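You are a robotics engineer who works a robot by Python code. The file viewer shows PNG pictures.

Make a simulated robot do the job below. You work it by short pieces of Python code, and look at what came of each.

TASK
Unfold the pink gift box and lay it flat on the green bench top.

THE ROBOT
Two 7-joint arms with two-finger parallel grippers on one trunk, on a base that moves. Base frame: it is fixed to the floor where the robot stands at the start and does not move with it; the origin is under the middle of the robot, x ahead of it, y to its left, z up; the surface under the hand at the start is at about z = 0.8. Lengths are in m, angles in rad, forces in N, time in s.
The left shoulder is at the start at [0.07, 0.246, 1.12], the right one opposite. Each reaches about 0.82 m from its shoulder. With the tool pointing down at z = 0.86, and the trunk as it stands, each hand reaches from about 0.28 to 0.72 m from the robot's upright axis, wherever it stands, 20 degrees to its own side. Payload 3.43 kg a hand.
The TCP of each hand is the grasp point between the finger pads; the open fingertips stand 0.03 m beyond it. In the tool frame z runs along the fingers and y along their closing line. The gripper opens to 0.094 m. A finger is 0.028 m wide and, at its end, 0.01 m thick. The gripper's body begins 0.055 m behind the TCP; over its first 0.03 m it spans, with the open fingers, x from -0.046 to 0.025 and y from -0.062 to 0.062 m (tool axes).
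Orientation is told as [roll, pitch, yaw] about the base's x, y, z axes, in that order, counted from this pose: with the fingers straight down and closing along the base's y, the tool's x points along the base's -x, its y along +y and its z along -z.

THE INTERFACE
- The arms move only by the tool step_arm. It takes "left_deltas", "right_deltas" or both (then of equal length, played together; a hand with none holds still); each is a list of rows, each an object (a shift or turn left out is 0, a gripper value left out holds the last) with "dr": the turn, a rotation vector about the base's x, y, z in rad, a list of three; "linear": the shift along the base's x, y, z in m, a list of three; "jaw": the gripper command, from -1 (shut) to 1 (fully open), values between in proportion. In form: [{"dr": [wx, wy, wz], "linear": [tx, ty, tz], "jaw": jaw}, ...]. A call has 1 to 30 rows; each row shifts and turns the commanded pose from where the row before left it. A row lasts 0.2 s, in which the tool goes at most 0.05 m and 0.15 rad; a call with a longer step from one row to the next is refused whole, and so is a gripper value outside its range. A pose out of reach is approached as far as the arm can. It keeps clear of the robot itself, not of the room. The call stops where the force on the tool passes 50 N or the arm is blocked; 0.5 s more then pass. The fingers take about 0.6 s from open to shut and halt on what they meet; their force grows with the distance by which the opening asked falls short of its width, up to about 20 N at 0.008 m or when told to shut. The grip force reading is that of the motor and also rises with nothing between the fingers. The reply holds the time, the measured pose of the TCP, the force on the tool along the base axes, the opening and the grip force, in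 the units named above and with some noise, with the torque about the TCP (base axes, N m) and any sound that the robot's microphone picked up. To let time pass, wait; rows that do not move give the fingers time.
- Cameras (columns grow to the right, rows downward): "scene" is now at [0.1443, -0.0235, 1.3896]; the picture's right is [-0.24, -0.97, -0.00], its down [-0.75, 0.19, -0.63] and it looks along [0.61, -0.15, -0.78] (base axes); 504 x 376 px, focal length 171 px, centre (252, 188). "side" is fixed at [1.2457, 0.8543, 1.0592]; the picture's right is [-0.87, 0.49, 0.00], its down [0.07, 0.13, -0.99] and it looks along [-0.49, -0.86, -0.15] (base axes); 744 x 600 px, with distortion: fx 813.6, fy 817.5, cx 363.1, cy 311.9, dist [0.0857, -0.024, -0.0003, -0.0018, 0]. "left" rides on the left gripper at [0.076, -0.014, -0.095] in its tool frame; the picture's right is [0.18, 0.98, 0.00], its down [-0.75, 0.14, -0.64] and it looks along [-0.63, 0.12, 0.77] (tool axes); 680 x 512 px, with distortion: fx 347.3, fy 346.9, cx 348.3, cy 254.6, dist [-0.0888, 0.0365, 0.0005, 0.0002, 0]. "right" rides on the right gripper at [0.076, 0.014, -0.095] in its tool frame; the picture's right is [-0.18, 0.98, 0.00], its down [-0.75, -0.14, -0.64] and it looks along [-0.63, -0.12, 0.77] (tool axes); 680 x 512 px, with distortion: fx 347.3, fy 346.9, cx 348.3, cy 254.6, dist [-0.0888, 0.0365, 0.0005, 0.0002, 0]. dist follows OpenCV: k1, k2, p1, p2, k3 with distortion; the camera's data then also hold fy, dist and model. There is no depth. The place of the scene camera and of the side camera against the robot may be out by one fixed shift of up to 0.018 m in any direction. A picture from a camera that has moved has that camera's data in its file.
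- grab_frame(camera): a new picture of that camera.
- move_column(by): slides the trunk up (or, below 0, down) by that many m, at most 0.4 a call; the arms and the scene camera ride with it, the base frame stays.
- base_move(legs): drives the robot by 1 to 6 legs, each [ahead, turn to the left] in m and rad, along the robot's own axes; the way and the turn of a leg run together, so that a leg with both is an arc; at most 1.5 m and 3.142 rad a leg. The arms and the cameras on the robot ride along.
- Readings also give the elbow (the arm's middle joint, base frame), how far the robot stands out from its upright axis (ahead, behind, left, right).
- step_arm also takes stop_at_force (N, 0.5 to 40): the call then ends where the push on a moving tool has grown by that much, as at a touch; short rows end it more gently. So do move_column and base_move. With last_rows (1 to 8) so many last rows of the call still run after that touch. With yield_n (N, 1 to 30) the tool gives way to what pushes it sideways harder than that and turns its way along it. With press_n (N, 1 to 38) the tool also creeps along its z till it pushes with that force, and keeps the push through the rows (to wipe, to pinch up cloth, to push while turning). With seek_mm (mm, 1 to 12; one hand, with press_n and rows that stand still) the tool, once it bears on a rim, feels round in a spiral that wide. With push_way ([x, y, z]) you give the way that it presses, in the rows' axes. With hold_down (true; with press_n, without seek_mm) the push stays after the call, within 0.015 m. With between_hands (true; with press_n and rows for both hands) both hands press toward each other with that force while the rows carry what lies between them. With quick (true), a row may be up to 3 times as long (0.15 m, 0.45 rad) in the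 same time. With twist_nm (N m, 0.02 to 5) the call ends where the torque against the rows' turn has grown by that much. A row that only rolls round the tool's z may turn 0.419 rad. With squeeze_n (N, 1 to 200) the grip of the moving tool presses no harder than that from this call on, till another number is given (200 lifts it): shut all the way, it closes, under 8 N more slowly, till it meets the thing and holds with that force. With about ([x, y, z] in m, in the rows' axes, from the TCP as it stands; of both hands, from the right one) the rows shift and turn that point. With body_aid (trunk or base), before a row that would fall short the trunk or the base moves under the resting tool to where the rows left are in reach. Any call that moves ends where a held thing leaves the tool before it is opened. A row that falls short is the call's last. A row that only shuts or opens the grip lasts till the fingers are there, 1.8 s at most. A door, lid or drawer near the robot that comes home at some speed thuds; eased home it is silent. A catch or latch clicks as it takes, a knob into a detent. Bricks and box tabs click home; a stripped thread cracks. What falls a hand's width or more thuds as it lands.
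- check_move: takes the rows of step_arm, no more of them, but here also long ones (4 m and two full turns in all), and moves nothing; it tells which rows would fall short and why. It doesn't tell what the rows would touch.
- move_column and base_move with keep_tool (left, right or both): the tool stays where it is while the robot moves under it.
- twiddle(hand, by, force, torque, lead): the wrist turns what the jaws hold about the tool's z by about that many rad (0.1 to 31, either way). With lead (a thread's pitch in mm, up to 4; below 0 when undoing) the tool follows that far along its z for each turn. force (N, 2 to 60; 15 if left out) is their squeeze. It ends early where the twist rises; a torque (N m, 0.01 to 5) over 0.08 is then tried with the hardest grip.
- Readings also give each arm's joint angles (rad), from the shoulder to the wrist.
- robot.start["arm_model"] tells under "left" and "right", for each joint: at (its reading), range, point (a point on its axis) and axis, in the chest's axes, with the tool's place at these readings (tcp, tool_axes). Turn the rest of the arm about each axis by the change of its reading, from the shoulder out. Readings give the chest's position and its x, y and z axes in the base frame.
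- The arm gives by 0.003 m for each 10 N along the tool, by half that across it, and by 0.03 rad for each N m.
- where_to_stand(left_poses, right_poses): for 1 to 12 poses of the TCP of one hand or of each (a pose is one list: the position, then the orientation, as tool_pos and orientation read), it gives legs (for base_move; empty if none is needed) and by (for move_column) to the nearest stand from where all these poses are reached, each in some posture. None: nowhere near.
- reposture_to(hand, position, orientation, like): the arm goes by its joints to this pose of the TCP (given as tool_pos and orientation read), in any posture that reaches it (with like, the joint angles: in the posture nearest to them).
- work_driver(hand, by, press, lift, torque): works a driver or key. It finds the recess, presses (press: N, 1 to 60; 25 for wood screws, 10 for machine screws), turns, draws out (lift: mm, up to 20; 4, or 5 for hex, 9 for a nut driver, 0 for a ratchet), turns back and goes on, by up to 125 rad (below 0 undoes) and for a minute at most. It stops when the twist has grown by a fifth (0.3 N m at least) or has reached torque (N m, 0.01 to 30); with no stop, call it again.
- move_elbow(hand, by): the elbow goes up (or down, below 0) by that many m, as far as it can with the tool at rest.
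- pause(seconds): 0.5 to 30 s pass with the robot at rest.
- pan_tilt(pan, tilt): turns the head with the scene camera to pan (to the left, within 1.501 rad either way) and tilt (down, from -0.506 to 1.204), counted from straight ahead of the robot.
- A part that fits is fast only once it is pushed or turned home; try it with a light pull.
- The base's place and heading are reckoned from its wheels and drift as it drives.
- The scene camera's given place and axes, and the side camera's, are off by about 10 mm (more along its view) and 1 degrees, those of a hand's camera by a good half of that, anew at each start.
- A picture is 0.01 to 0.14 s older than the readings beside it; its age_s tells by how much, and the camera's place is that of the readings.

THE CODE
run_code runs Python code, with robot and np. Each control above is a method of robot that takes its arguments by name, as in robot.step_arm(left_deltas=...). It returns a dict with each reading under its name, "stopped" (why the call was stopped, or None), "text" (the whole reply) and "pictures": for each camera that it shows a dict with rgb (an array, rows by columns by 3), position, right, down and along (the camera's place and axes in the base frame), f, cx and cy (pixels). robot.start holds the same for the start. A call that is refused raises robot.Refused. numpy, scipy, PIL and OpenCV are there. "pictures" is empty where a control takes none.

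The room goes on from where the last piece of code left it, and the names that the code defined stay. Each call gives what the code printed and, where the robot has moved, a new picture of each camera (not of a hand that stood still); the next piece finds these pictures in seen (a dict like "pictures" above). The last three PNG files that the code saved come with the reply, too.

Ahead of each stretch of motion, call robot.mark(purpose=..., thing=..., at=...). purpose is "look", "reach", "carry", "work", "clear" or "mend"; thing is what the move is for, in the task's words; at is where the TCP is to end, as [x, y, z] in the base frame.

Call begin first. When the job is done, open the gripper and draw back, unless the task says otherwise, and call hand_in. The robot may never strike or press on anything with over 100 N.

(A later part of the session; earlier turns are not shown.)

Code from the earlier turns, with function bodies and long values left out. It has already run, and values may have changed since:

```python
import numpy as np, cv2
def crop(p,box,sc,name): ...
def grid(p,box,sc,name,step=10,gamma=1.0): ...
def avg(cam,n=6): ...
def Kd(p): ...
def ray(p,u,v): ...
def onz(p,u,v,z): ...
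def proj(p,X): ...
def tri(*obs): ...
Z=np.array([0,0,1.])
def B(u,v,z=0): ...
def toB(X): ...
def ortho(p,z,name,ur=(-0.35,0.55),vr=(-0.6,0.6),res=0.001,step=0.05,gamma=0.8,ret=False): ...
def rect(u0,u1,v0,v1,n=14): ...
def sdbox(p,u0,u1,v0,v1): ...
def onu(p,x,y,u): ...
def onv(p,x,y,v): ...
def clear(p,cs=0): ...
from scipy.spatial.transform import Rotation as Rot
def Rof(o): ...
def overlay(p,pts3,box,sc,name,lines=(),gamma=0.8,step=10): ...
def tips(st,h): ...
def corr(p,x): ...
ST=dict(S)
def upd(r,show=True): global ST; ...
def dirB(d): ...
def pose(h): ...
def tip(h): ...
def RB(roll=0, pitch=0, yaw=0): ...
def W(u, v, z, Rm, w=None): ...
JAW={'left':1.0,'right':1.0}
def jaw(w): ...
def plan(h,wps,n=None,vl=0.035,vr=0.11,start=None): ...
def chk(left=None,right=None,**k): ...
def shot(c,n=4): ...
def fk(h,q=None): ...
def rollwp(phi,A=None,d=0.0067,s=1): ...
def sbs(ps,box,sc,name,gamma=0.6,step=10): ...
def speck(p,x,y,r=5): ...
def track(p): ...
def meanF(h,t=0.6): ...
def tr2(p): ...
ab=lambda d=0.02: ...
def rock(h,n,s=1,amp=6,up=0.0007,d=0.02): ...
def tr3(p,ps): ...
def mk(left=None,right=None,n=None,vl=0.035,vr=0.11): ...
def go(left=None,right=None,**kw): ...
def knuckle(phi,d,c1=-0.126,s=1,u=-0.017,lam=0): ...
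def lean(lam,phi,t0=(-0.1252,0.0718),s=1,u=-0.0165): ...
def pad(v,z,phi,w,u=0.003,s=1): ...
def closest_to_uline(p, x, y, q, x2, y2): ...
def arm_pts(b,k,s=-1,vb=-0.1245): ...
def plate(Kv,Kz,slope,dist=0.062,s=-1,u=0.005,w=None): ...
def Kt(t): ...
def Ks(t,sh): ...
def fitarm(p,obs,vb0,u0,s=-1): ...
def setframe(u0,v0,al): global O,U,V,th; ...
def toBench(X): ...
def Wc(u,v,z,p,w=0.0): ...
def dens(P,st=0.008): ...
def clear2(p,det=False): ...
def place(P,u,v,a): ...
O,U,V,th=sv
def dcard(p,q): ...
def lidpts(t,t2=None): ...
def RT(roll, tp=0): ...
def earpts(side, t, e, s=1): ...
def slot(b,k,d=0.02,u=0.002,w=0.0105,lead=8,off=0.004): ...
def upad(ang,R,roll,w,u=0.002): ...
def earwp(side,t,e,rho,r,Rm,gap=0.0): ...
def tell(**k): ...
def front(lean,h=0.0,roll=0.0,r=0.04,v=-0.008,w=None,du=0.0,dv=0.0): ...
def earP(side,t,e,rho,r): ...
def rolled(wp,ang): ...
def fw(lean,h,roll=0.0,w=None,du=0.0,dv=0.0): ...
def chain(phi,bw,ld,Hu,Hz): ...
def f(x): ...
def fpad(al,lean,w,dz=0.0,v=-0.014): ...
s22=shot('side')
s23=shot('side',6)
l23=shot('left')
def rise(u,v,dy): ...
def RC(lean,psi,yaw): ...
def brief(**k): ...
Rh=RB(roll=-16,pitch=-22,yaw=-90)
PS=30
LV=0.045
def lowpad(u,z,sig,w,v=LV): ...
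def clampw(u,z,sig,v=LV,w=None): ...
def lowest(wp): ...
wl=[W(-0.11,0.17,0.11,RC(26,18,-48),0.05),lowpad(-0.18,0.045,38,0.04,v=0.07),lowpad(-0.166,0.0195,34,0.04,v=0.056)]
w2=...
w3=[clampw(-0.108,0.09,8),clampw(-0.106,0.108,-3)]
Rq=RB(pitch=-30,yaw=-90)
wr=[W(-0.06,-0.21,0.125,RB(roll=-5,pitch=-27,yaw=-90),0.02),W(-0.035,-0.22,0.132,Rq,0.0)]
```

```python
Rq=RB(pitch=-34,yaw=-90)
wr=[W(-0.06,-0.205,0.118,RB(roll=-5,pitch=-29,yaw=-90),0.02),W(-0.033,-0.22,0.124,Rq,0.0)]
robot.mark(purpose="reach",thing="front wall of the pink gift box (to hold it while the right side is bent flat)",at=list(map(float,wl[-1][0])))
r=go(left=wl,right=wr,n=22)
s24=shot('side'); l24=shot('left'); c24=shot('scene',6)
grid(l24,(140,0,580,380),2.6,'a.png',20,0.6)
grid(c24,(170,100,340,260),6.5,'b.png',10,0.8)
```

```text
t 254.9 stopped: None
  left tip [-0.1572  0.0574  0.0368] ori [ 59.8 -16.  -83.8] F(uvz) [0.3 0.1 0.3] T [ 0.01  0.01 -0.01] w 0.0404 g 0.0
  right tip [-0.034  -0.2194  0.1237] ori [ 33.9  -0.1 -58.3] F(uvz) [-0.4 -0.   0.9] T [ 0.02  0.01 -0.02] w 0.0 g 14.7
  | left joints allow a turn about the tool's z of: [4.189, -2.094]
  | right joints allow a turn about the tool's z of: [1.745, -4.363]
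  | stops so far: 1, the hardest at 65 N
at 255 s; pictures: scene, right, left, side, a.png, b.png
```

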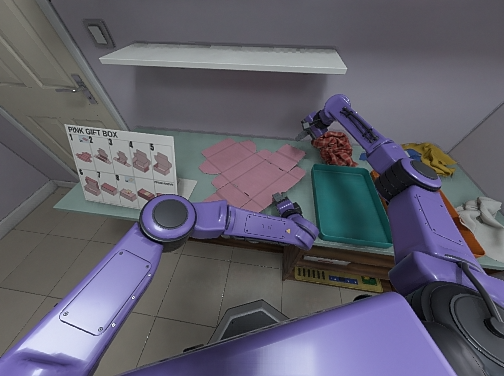

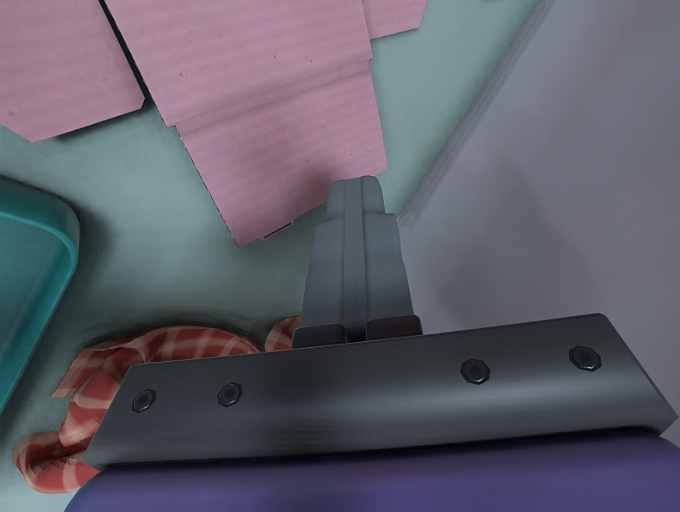

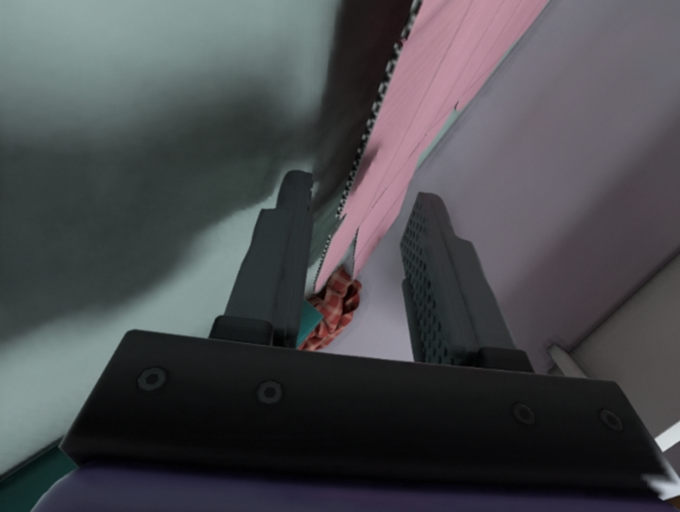

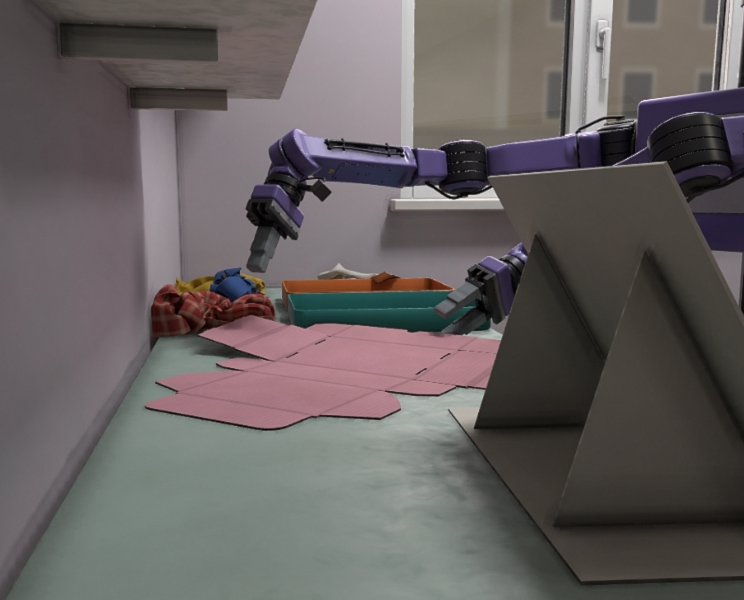

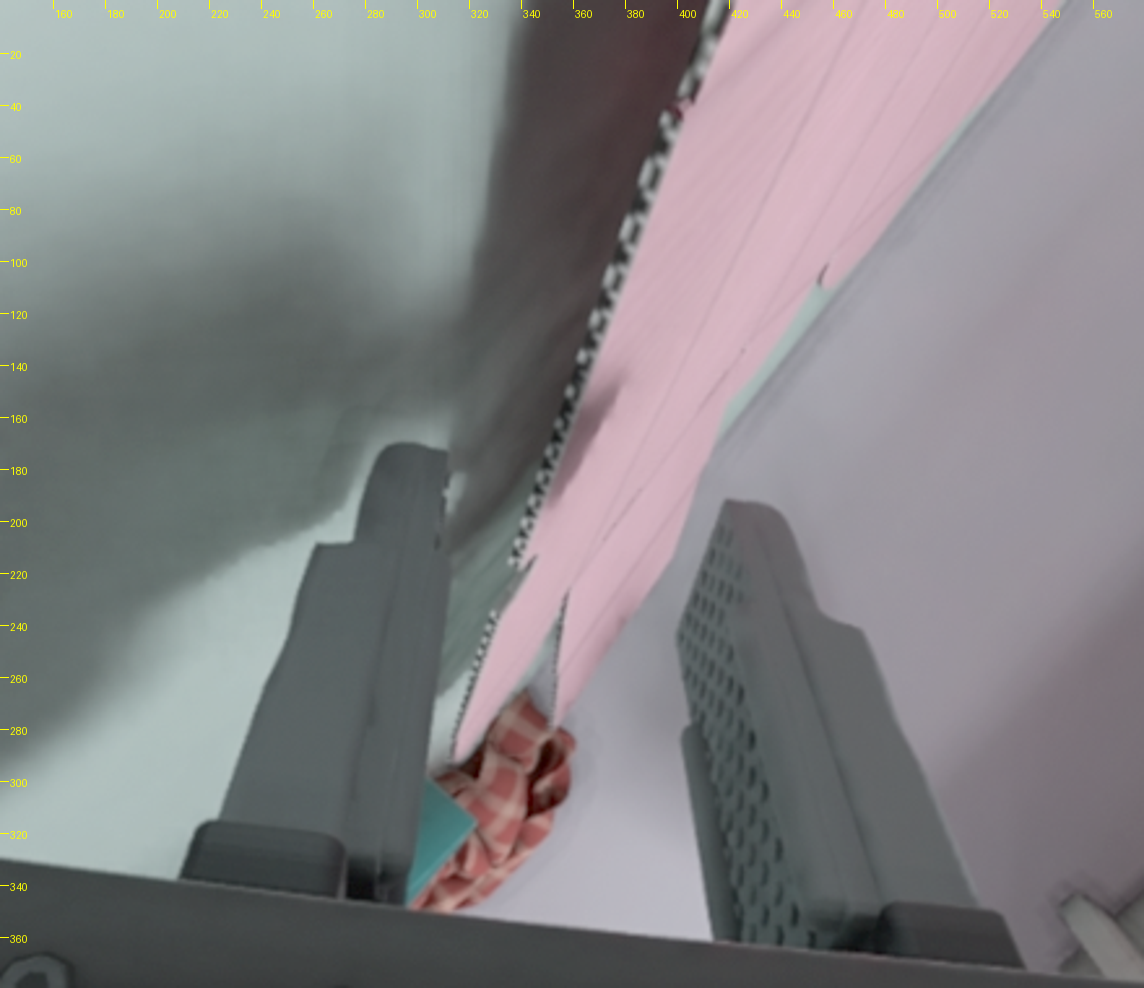

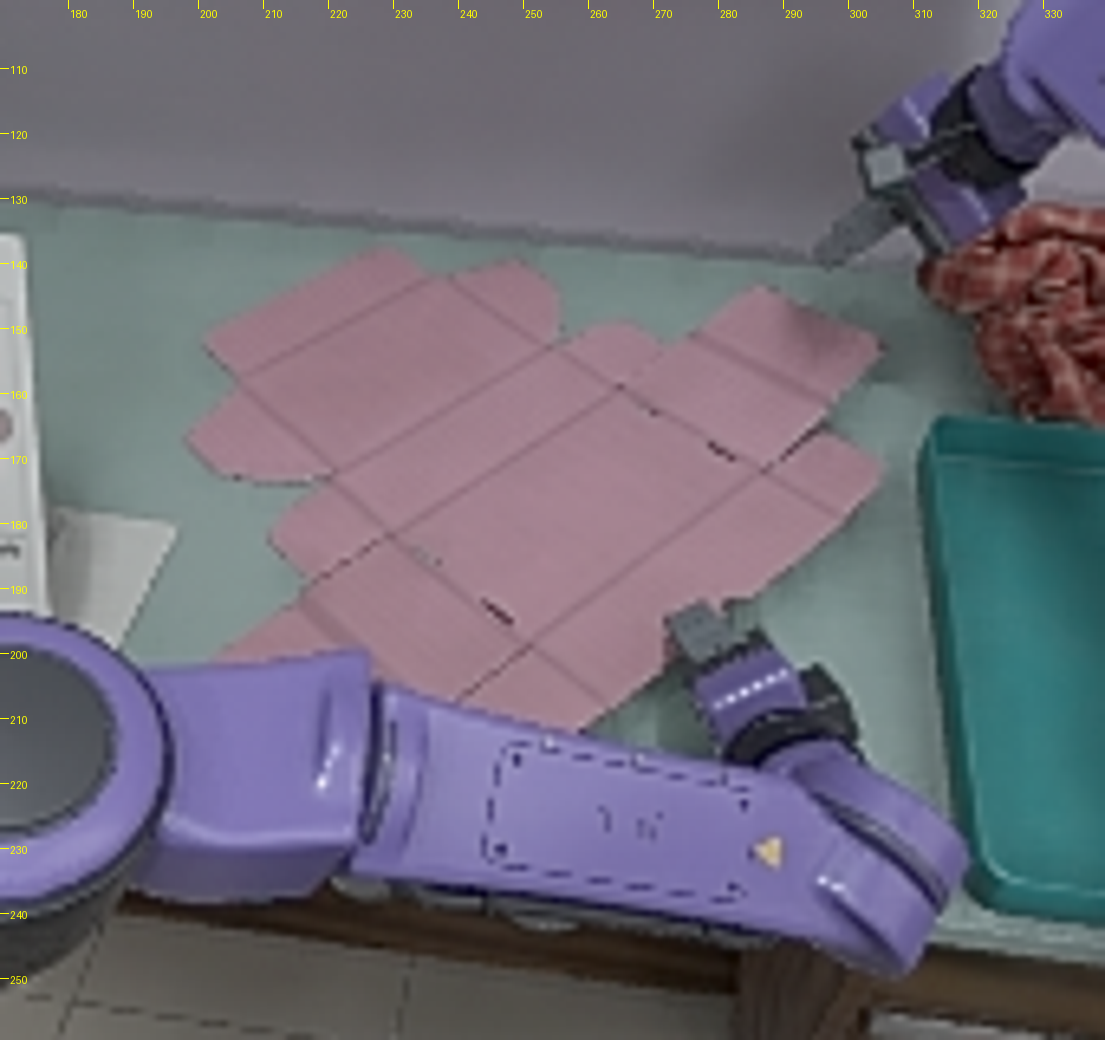

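```python
print([onv(l24,x,y,v).round(4) for x,y,v in ((399,42,0.114),(338.5,216,0.012),(328,235,-0.012))])
print('tri notch',toB(tri((l24,338.5,216),(c24,279.8,193.3))[0]))
t,Rm=pose('left'); print('lower pad tip',[toB(t+Rm@np.array([sx*0.014,sy*0.0202,0.03])).round(4) for sx in(1,-1) for sy in(1,-1)])
print('px of lower pad tip',proj(l24,np.array([t+Rm@np.array([0.014,sy*0.0202,0.03]) for sy in(1,-1)])).round(1))
print(toBench(ST['left_elbow']))
```

```text
[array([-0.1356,  0.114 ,  0.0232]), array([-0.1435,  0.012 ,  0.0246]), array([-0.1466, -0.012 ,  0.023 ])]
tri notch [-0.1395  0.005   0.0231]
lower pad tip [array([-0.1402,  0.0696,  0.0497]), array([-0.1627,  0.0696,  0.0161]), array([-0.1517,  0.0452,  0.0574]), array([-0.1742,  0.0452,  0.0239])]
px of lower pad tip [[412.7 186.9]
 [308.7 169. ]]
[-0.3204  0.0219  0.2953]
at 255 s; pictures: none, as the robot has not moved
```

```python
w2=[lowpad(-0.15,0.0158,34,0.04,v=0.053),lowpad(-0.132,0.0156,34,0.04,v=0.049),lowpad(-0.122,0.041,28,0.03,v=0.048),lowpad(-0.104,0.057,21,0.02)]
print([lowest(w) for w in w2])
robot.mark(purpose="reach",thing="front wall of the pink gift box",at=list(map(float,w2[-1][0])))
r=go(left=w2,n=13)
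s25=shot('side'); l25=shot('left')
grid(l25,(140,0,580,380),2.6,'a.png',20,0.6)
grid(s25,(100,220,560,460),2.8,'b.png',20,0.6)
```

```text
[(np.float64(0.0036), np.float64(0.0152)), (np.float64(0.0034), np.float64(0.015)), (np.float64(0.0289), np.float64(0.0282)), (np.float64(0.0452), np.float64(0.0304))]
t 258.0 stopped: None
  left tip [-0.1023  0.0467  0.0669] ori [ 71.5 -10.5 -86.6] F(uvz) [ 0.5 -0.1  0.1] T [0.02 0.03 0.03] w 0.0194 g 0.4
  right tip [-0.0339 -0.2193  0.1238] ori [ 33.9  -0.1 -58.3] F(uvz) [-0.1 -0.4  0.6] T [ 0.01 -0.03  0.03] w 0.0 g 15.7
  | left joints allow a turn about the tool's z of: [4.189, -2.094]
  | stops so far: 1, the hardest at 65 N
at 258 s; pictures: scene, left, side, a.png, b.png
```

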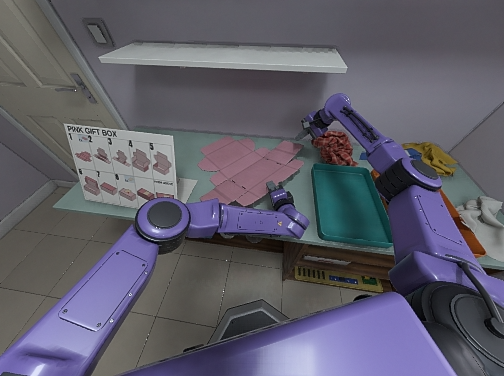

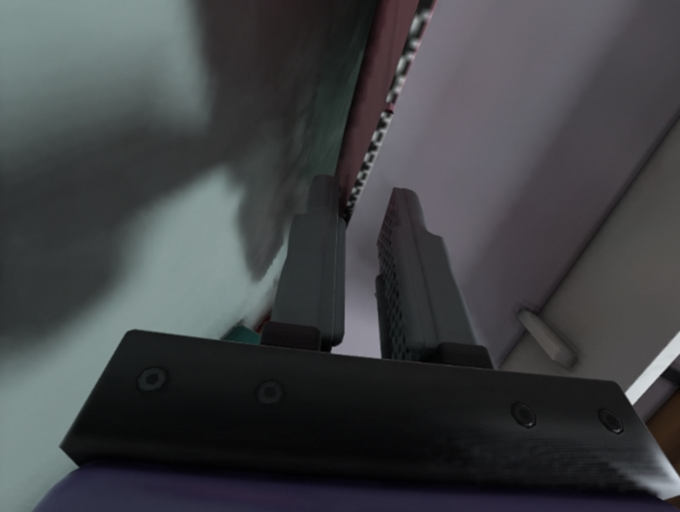

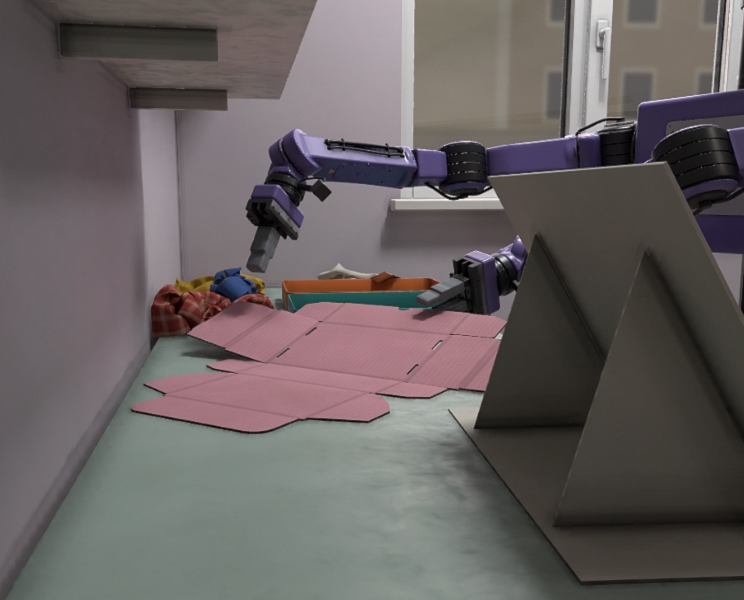

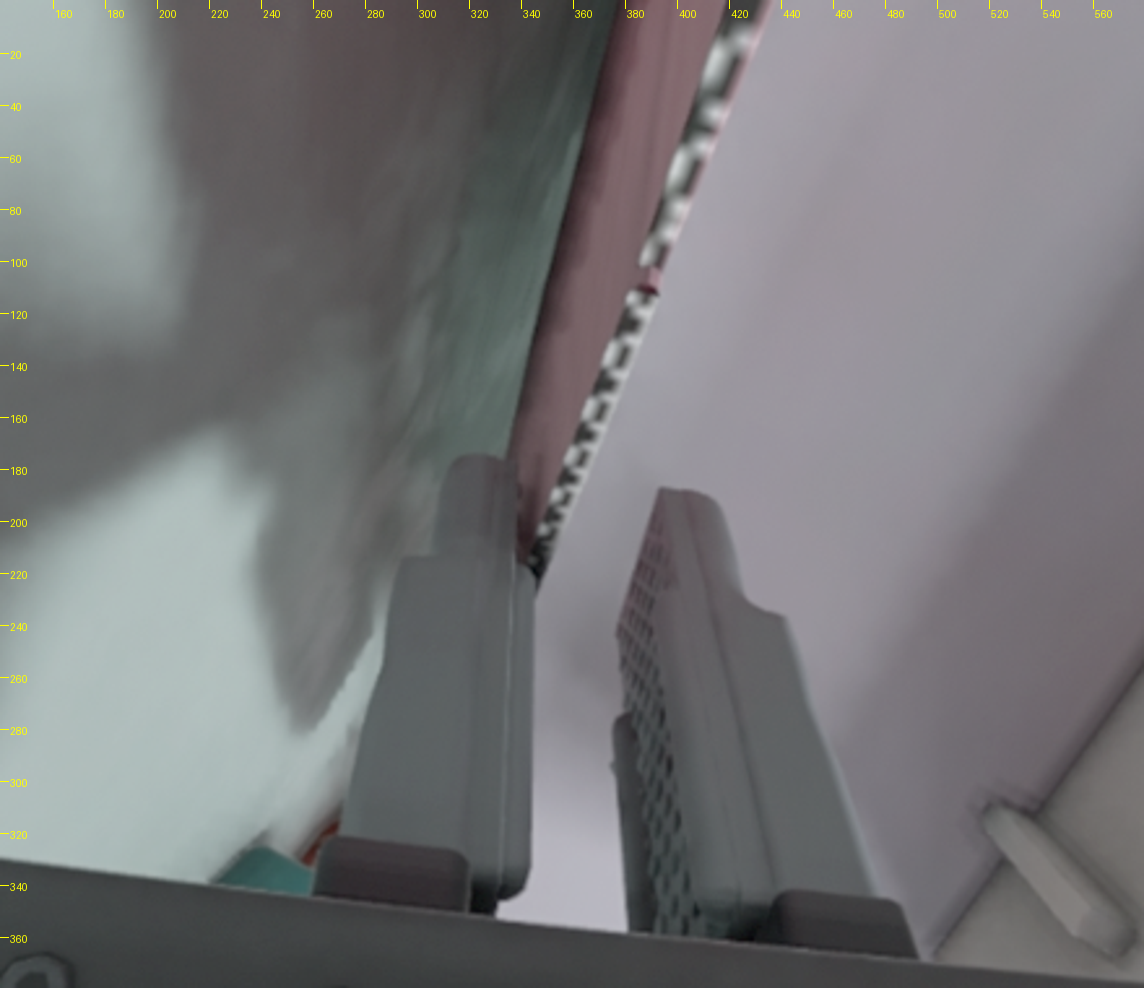

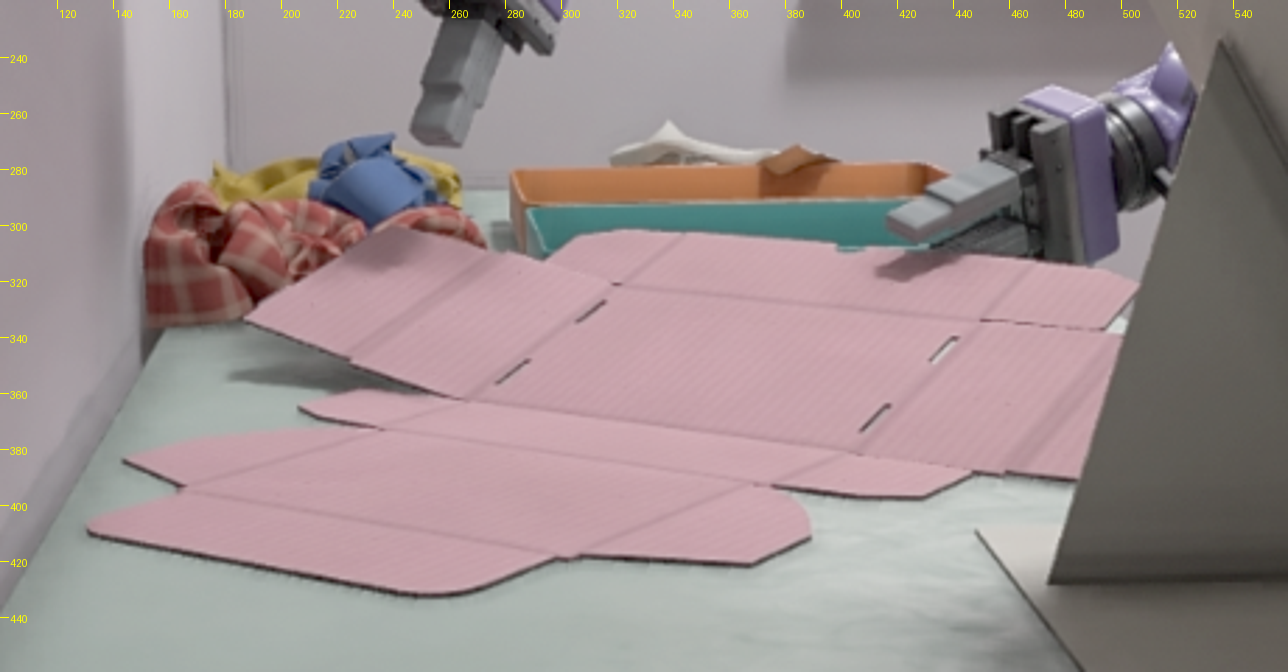

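```python
def onb(p,x,y): return toB(onz(p,x,y+7.5,0.801))
for nm,a,b in (('floor back left',(410,379),(403,381.7)),('floor back right',(273,360.7),(265,362)),('left flap corner',(381,418),(367,421)),('tuck right',(145,407),(131,409.5)),('right flap corner',(155,382),(143.5,383.5))):
    A=onb(s24,*a);Bb=onb(s25,*b); print(nm,A.round(3),Bb.round(3),(Bb-A).round(4),'bench',toBench(B(*Bb)).round(3))
c25=shot('scene',8); grid(c25,(180,115,320,215),8,'a.png',10,0.8)
print([onv(l25,x,y,v).round(4) for x,y,v in ((389,110,0.112),(346,215,0.075))])
```

```text
floor back left [0.075 0.108 0.001] [0.093 0.106 0.001] [ 0.018  -0.0016  0.    ] bench [0.062 0.024 0.001]
floor back right [ 0.069 -0.119  0.001] [ 0.082 -0.124  0.001] [ 0.0128 -0.0052  0.    ] bench [ 0.239 -0.123  0.001]
left flap corner [0.256 0.159 0.001] [0.273 0.151 0.001] [ 0.0177 -0.0082  0.    ] bench [0.135 0.195 0.001]
tuck right [ 0.346 -0.105  0.001] [ 0.361 -0.111  0.001] [ 0.0154 -0.0066  0.    ] bench [0.397 0.107 0.001]
right flap corner [ 0.249 -0.18   0.001] [ 0.263 -0.187  0.001] [ 0.0131 -0.0075  0.    ] bench [ 0.398 -0.017  0.001]
[array([-0.1111,  0.112 ,  0.0667]), array([-0.1209,  0.075 ,  0.067 ])]
at 258 s; pictures: a.png
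```

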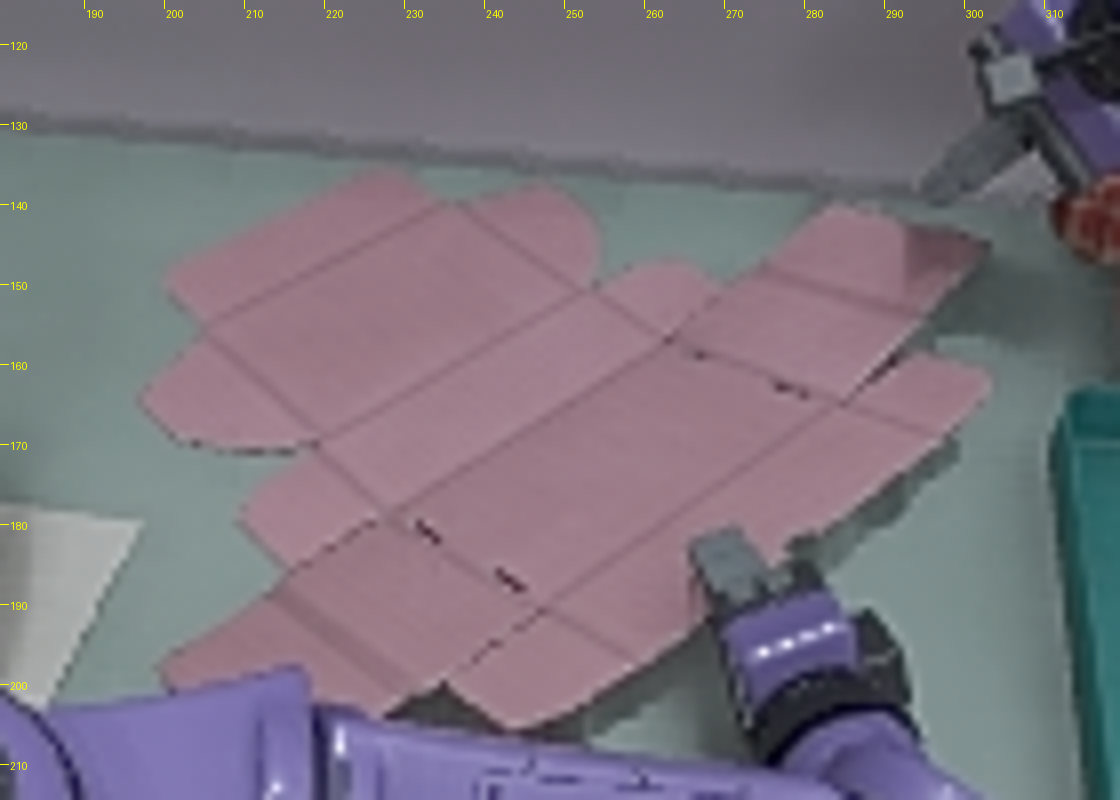

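```python
w2=[lowpad(-0.1045,0.055,9,0.03),lowpad(-0.094,0.053,9,0.033),lowpad(-0.083,0.0505,9,0.034)]
print([lowest(w) for w in w2], brief(left=w2,n=6))
robot.mark(purpose="reach",thing="front wall of the pink gift box",at=list(map(float,w2[-1][0])))
r=go(left=w2,n=6)
s26=shot('side'); l26=shot('left')
grid(l26,(140,0,580,380),2.6,'a.png',20,0.6)
grid(s26,(100,220,560,460),2.8,'b.png',20,0.6)
```

```text
[(np.float64(0.044), np.float64(0.0181)), (np.float64(0.042), np.float64(0.0176)), (np.float64(0.0395), np.float64(0.0156))] every row is in reach
t 260.0 stopped: None
  left tip [-0.0837  0.0465  0.0699] ori [ 82.3  -4.3 -87.7] F(uvz) [-0.8 -0.1 -0.1] T [0.02 0.01 0.04] w 0.0344 g 0.1
  right tip [-0.0338 -0.2194  0.1238] ori [ 33.9  -0.1 -58.3] F(uvz) [ 0.2  0.6 -0.1] T [-0.02  0.03  0.  ] w 0.0 g 15.1
  | left joints allow a turn about the tool's z of: [0.349, -2.094]
  | stops so far: 1, the hardest at 65 N
at 260 s; pictures: scene, left, side, a.png, b.png
```

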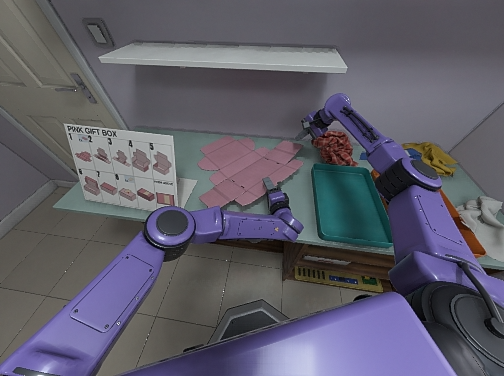

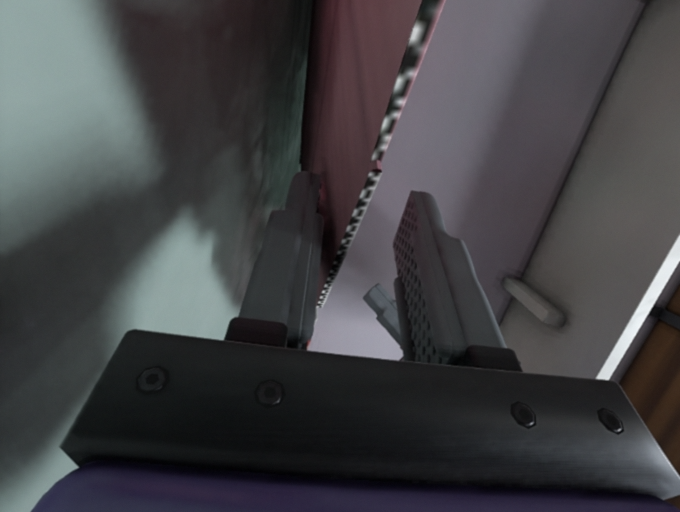

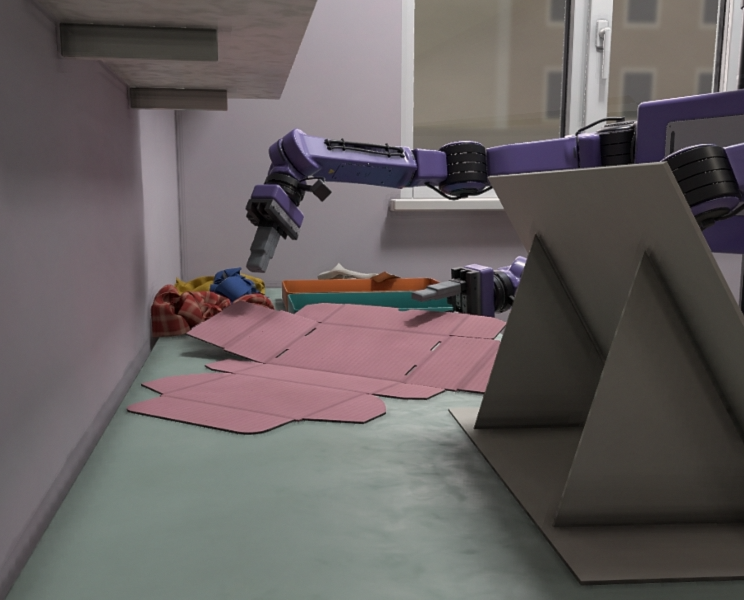

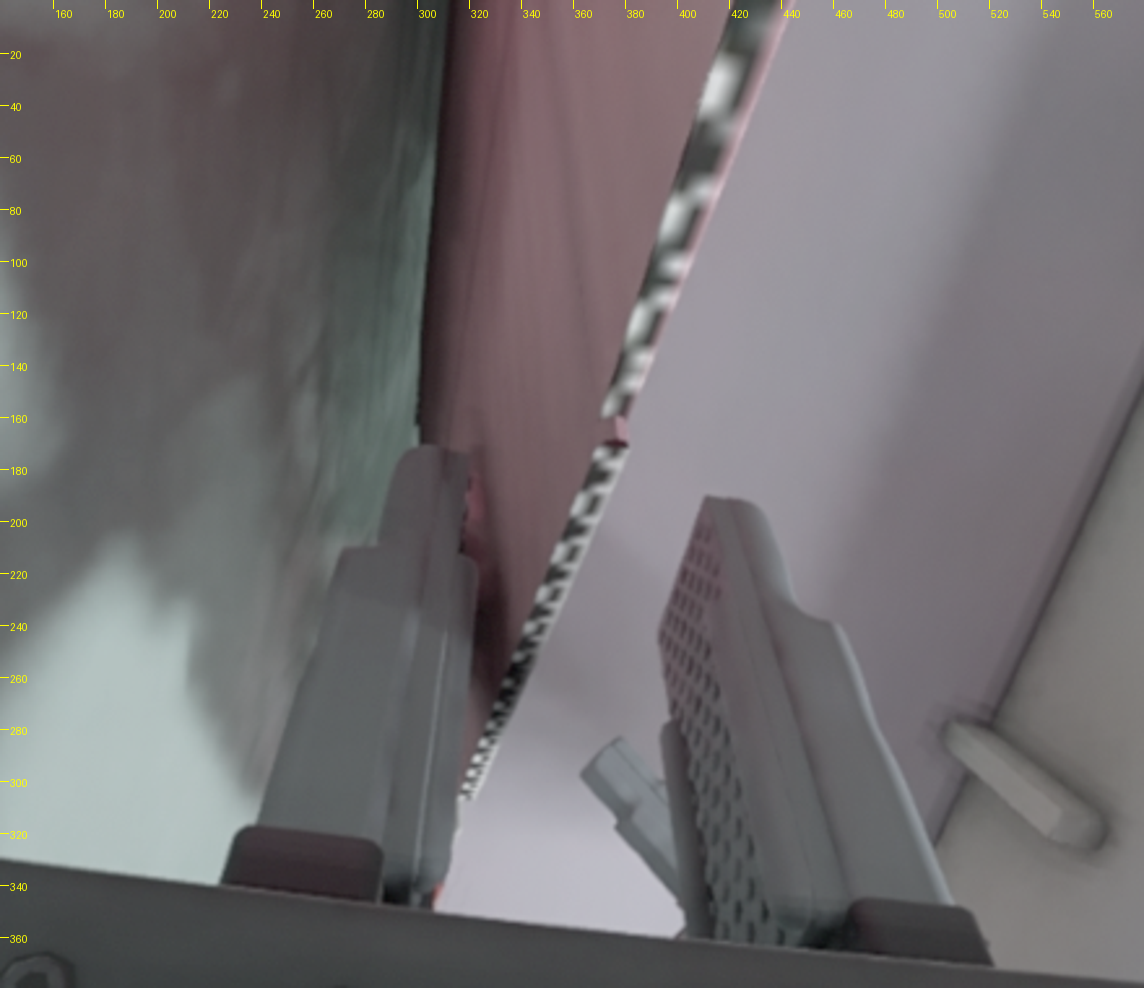

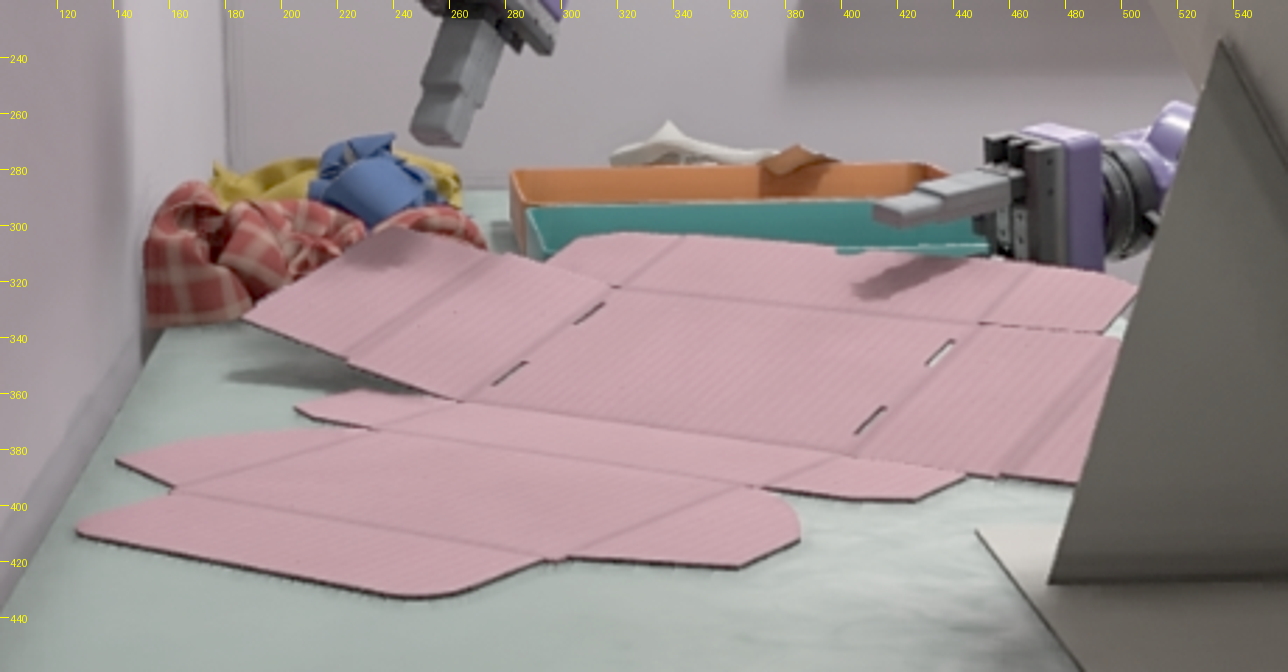

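```python
A=onb(s26,401,382);Bb=onb(s26,264,362.3); A0=onb(s22,411,379);B0=onb(s22,273,361)
print('yaw now',np.degrees(np.arctan2(-(A-Bb)[0],(A-Bb)[1])),'earlier',np.degrees(np.arctan2(-(A0-B0)[0],(A0-B0)[1])),A,Bb)
YC=2.0
def yawed(wp,a,piv): 
    q=Rot.from_rotvec(Z*np.radians(a)); return (q.apply(wp[0]-piv)+piv,q.as_matrix()@wp[1],wp[2])
def cl(u,z,sig,yc=YC,v=LV,w=None): return yawed(clampw(u,z,sig,v,w),yc,B(u,v,z))
w3=[cl(-0.092,0.09,3,1.0),cl(-0.10,0.108,-3)]
print(brief(left=w3,n=7),[lowest(w) for w in w3])
robot.mark(purpose="work",thing="pink gift box (lift its front by the front wall)",at=list(map(float,w3[-1][0])))
r=upd(robot.step_arm(left_deltas=[{'jaw':-1}])); JAW['left']=-1
r=go(left=w3,n=7)
s27=shot('side'); l27=shot('left'); p27=shot('right')
grid(s27,(100,220,560,460),2.8,'b.png',20,0.6)
```

```text
yaw now -2.752785379464171 earlier -0.7802851431137263 [0.0956 0.1048 0.001 ] [ 0.0846 -0.1239  0.001 ]
every row is in reach [(np.float64(0.0762), np.float64(0.0313)), (np.float64(0.0942), np.float64(0.0395))]
t 260.6 stopped: None
  left tip [-0.0837  0.0462  0.0694] ori [ 82.3  -4.4 -87.8] F(uvz) [-0.2  0.5  0. ] T [0.07 0.07 0.02] w 0.0071 g 20.0
  right tip [-0.0337 -0.2194  0.1237] ori [ 33.9  -0.1 -58.3] F(uvz) [ 0.   0.6 -0.7] T [-0.02  0.03 -0.02] w 0.0 g 15.1
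  | left joints allow a turn about the tool's z of: [0.349, -2.094]
  | stops so far: 1, the hardest at 65 N
t 262.9 stopped: None
  left tip [-0.1017  0.0452  0.1091] ori [ 92.9   1.5 -86.4] F(uvz) [-0.5  0.5  0. ] T [0.03 0.17 0.04] w 0.0072 g 20.0
  right tip [-0.0337 -0.2194  0.1239] ori [ 33.9  -0.1 -58.3] F(uvz) [0.4 0.  0.4] T [0.02 0.01 0.01] w 0.0 g 14.9
  | left joints allow a turn about the tool's z of: [0.0, -2.094]
  | stops so far: 1, the hardest at 65 N
at 263 s; pictures: scene, left, side, b.png
```

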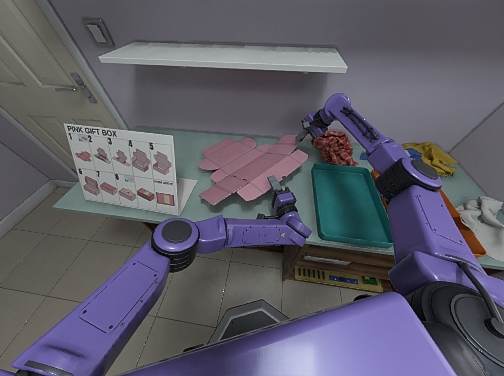

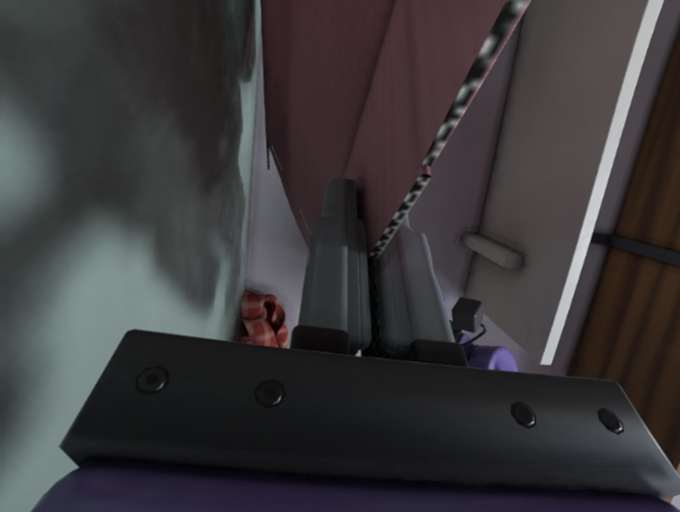

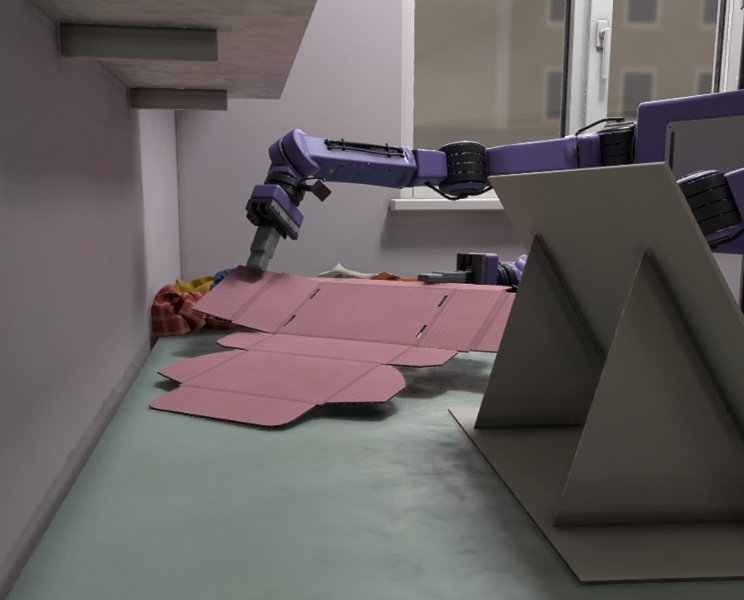

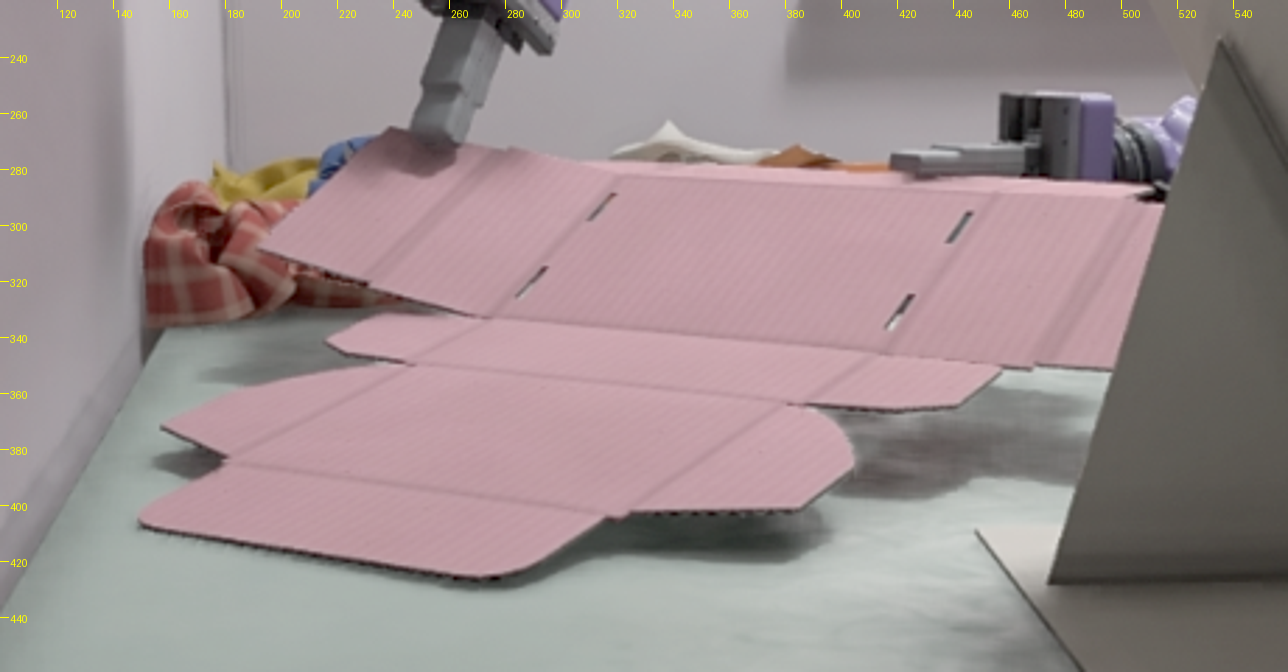

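```python
wl=[cl(-0.099,0.117,-1)]; wr=[W(-0.046,-0.218,0.074,Rq,0.0)]
print(brief(left=wl,right=wr,n=7))
robot.mark(purpose="work",thing="right side of the pink gift box (bend its crease past flat)",at=list(map(float,wr[-1][0])))
r=go(left=wl,right=wr,n=7)
s28=shot('side'); l28=shot('left'); p28=shot('right')
grid(s28,(100,220,560,460),2.8,'b.png',20,0.6)
grid(s28,(170,260,350,380),7,'a.png',10,0.6)
```

```text
every row is in reach
t 264.8 stopped: None
  left tip [-0.1014  0.0456  0.1185] ori [ 91.3   0.6 -86.5] F(uvz) [-0.8  0.6 -1.3] T [ 0.15  0.21 -0.08] w 0.0073 g 19.8
  right tip [-0.0467 -0.218   0.0749] ori [ 33.9  -0.1 -58.3] F(uvz) [ 0.7 -0.4  0.3] T [-0.01  0.01  0.03] w 0.0 g 15.3
  | left joints allow a turn about the tool's z of: [0.524, -2.094]
  | right joints allow a turn about the tool's z of: [1.745, -4.363]
  | stops so far: 1, the hardest at 65 N
at 265 s; pictures: scene, right, left, side, b.png, a.png
```

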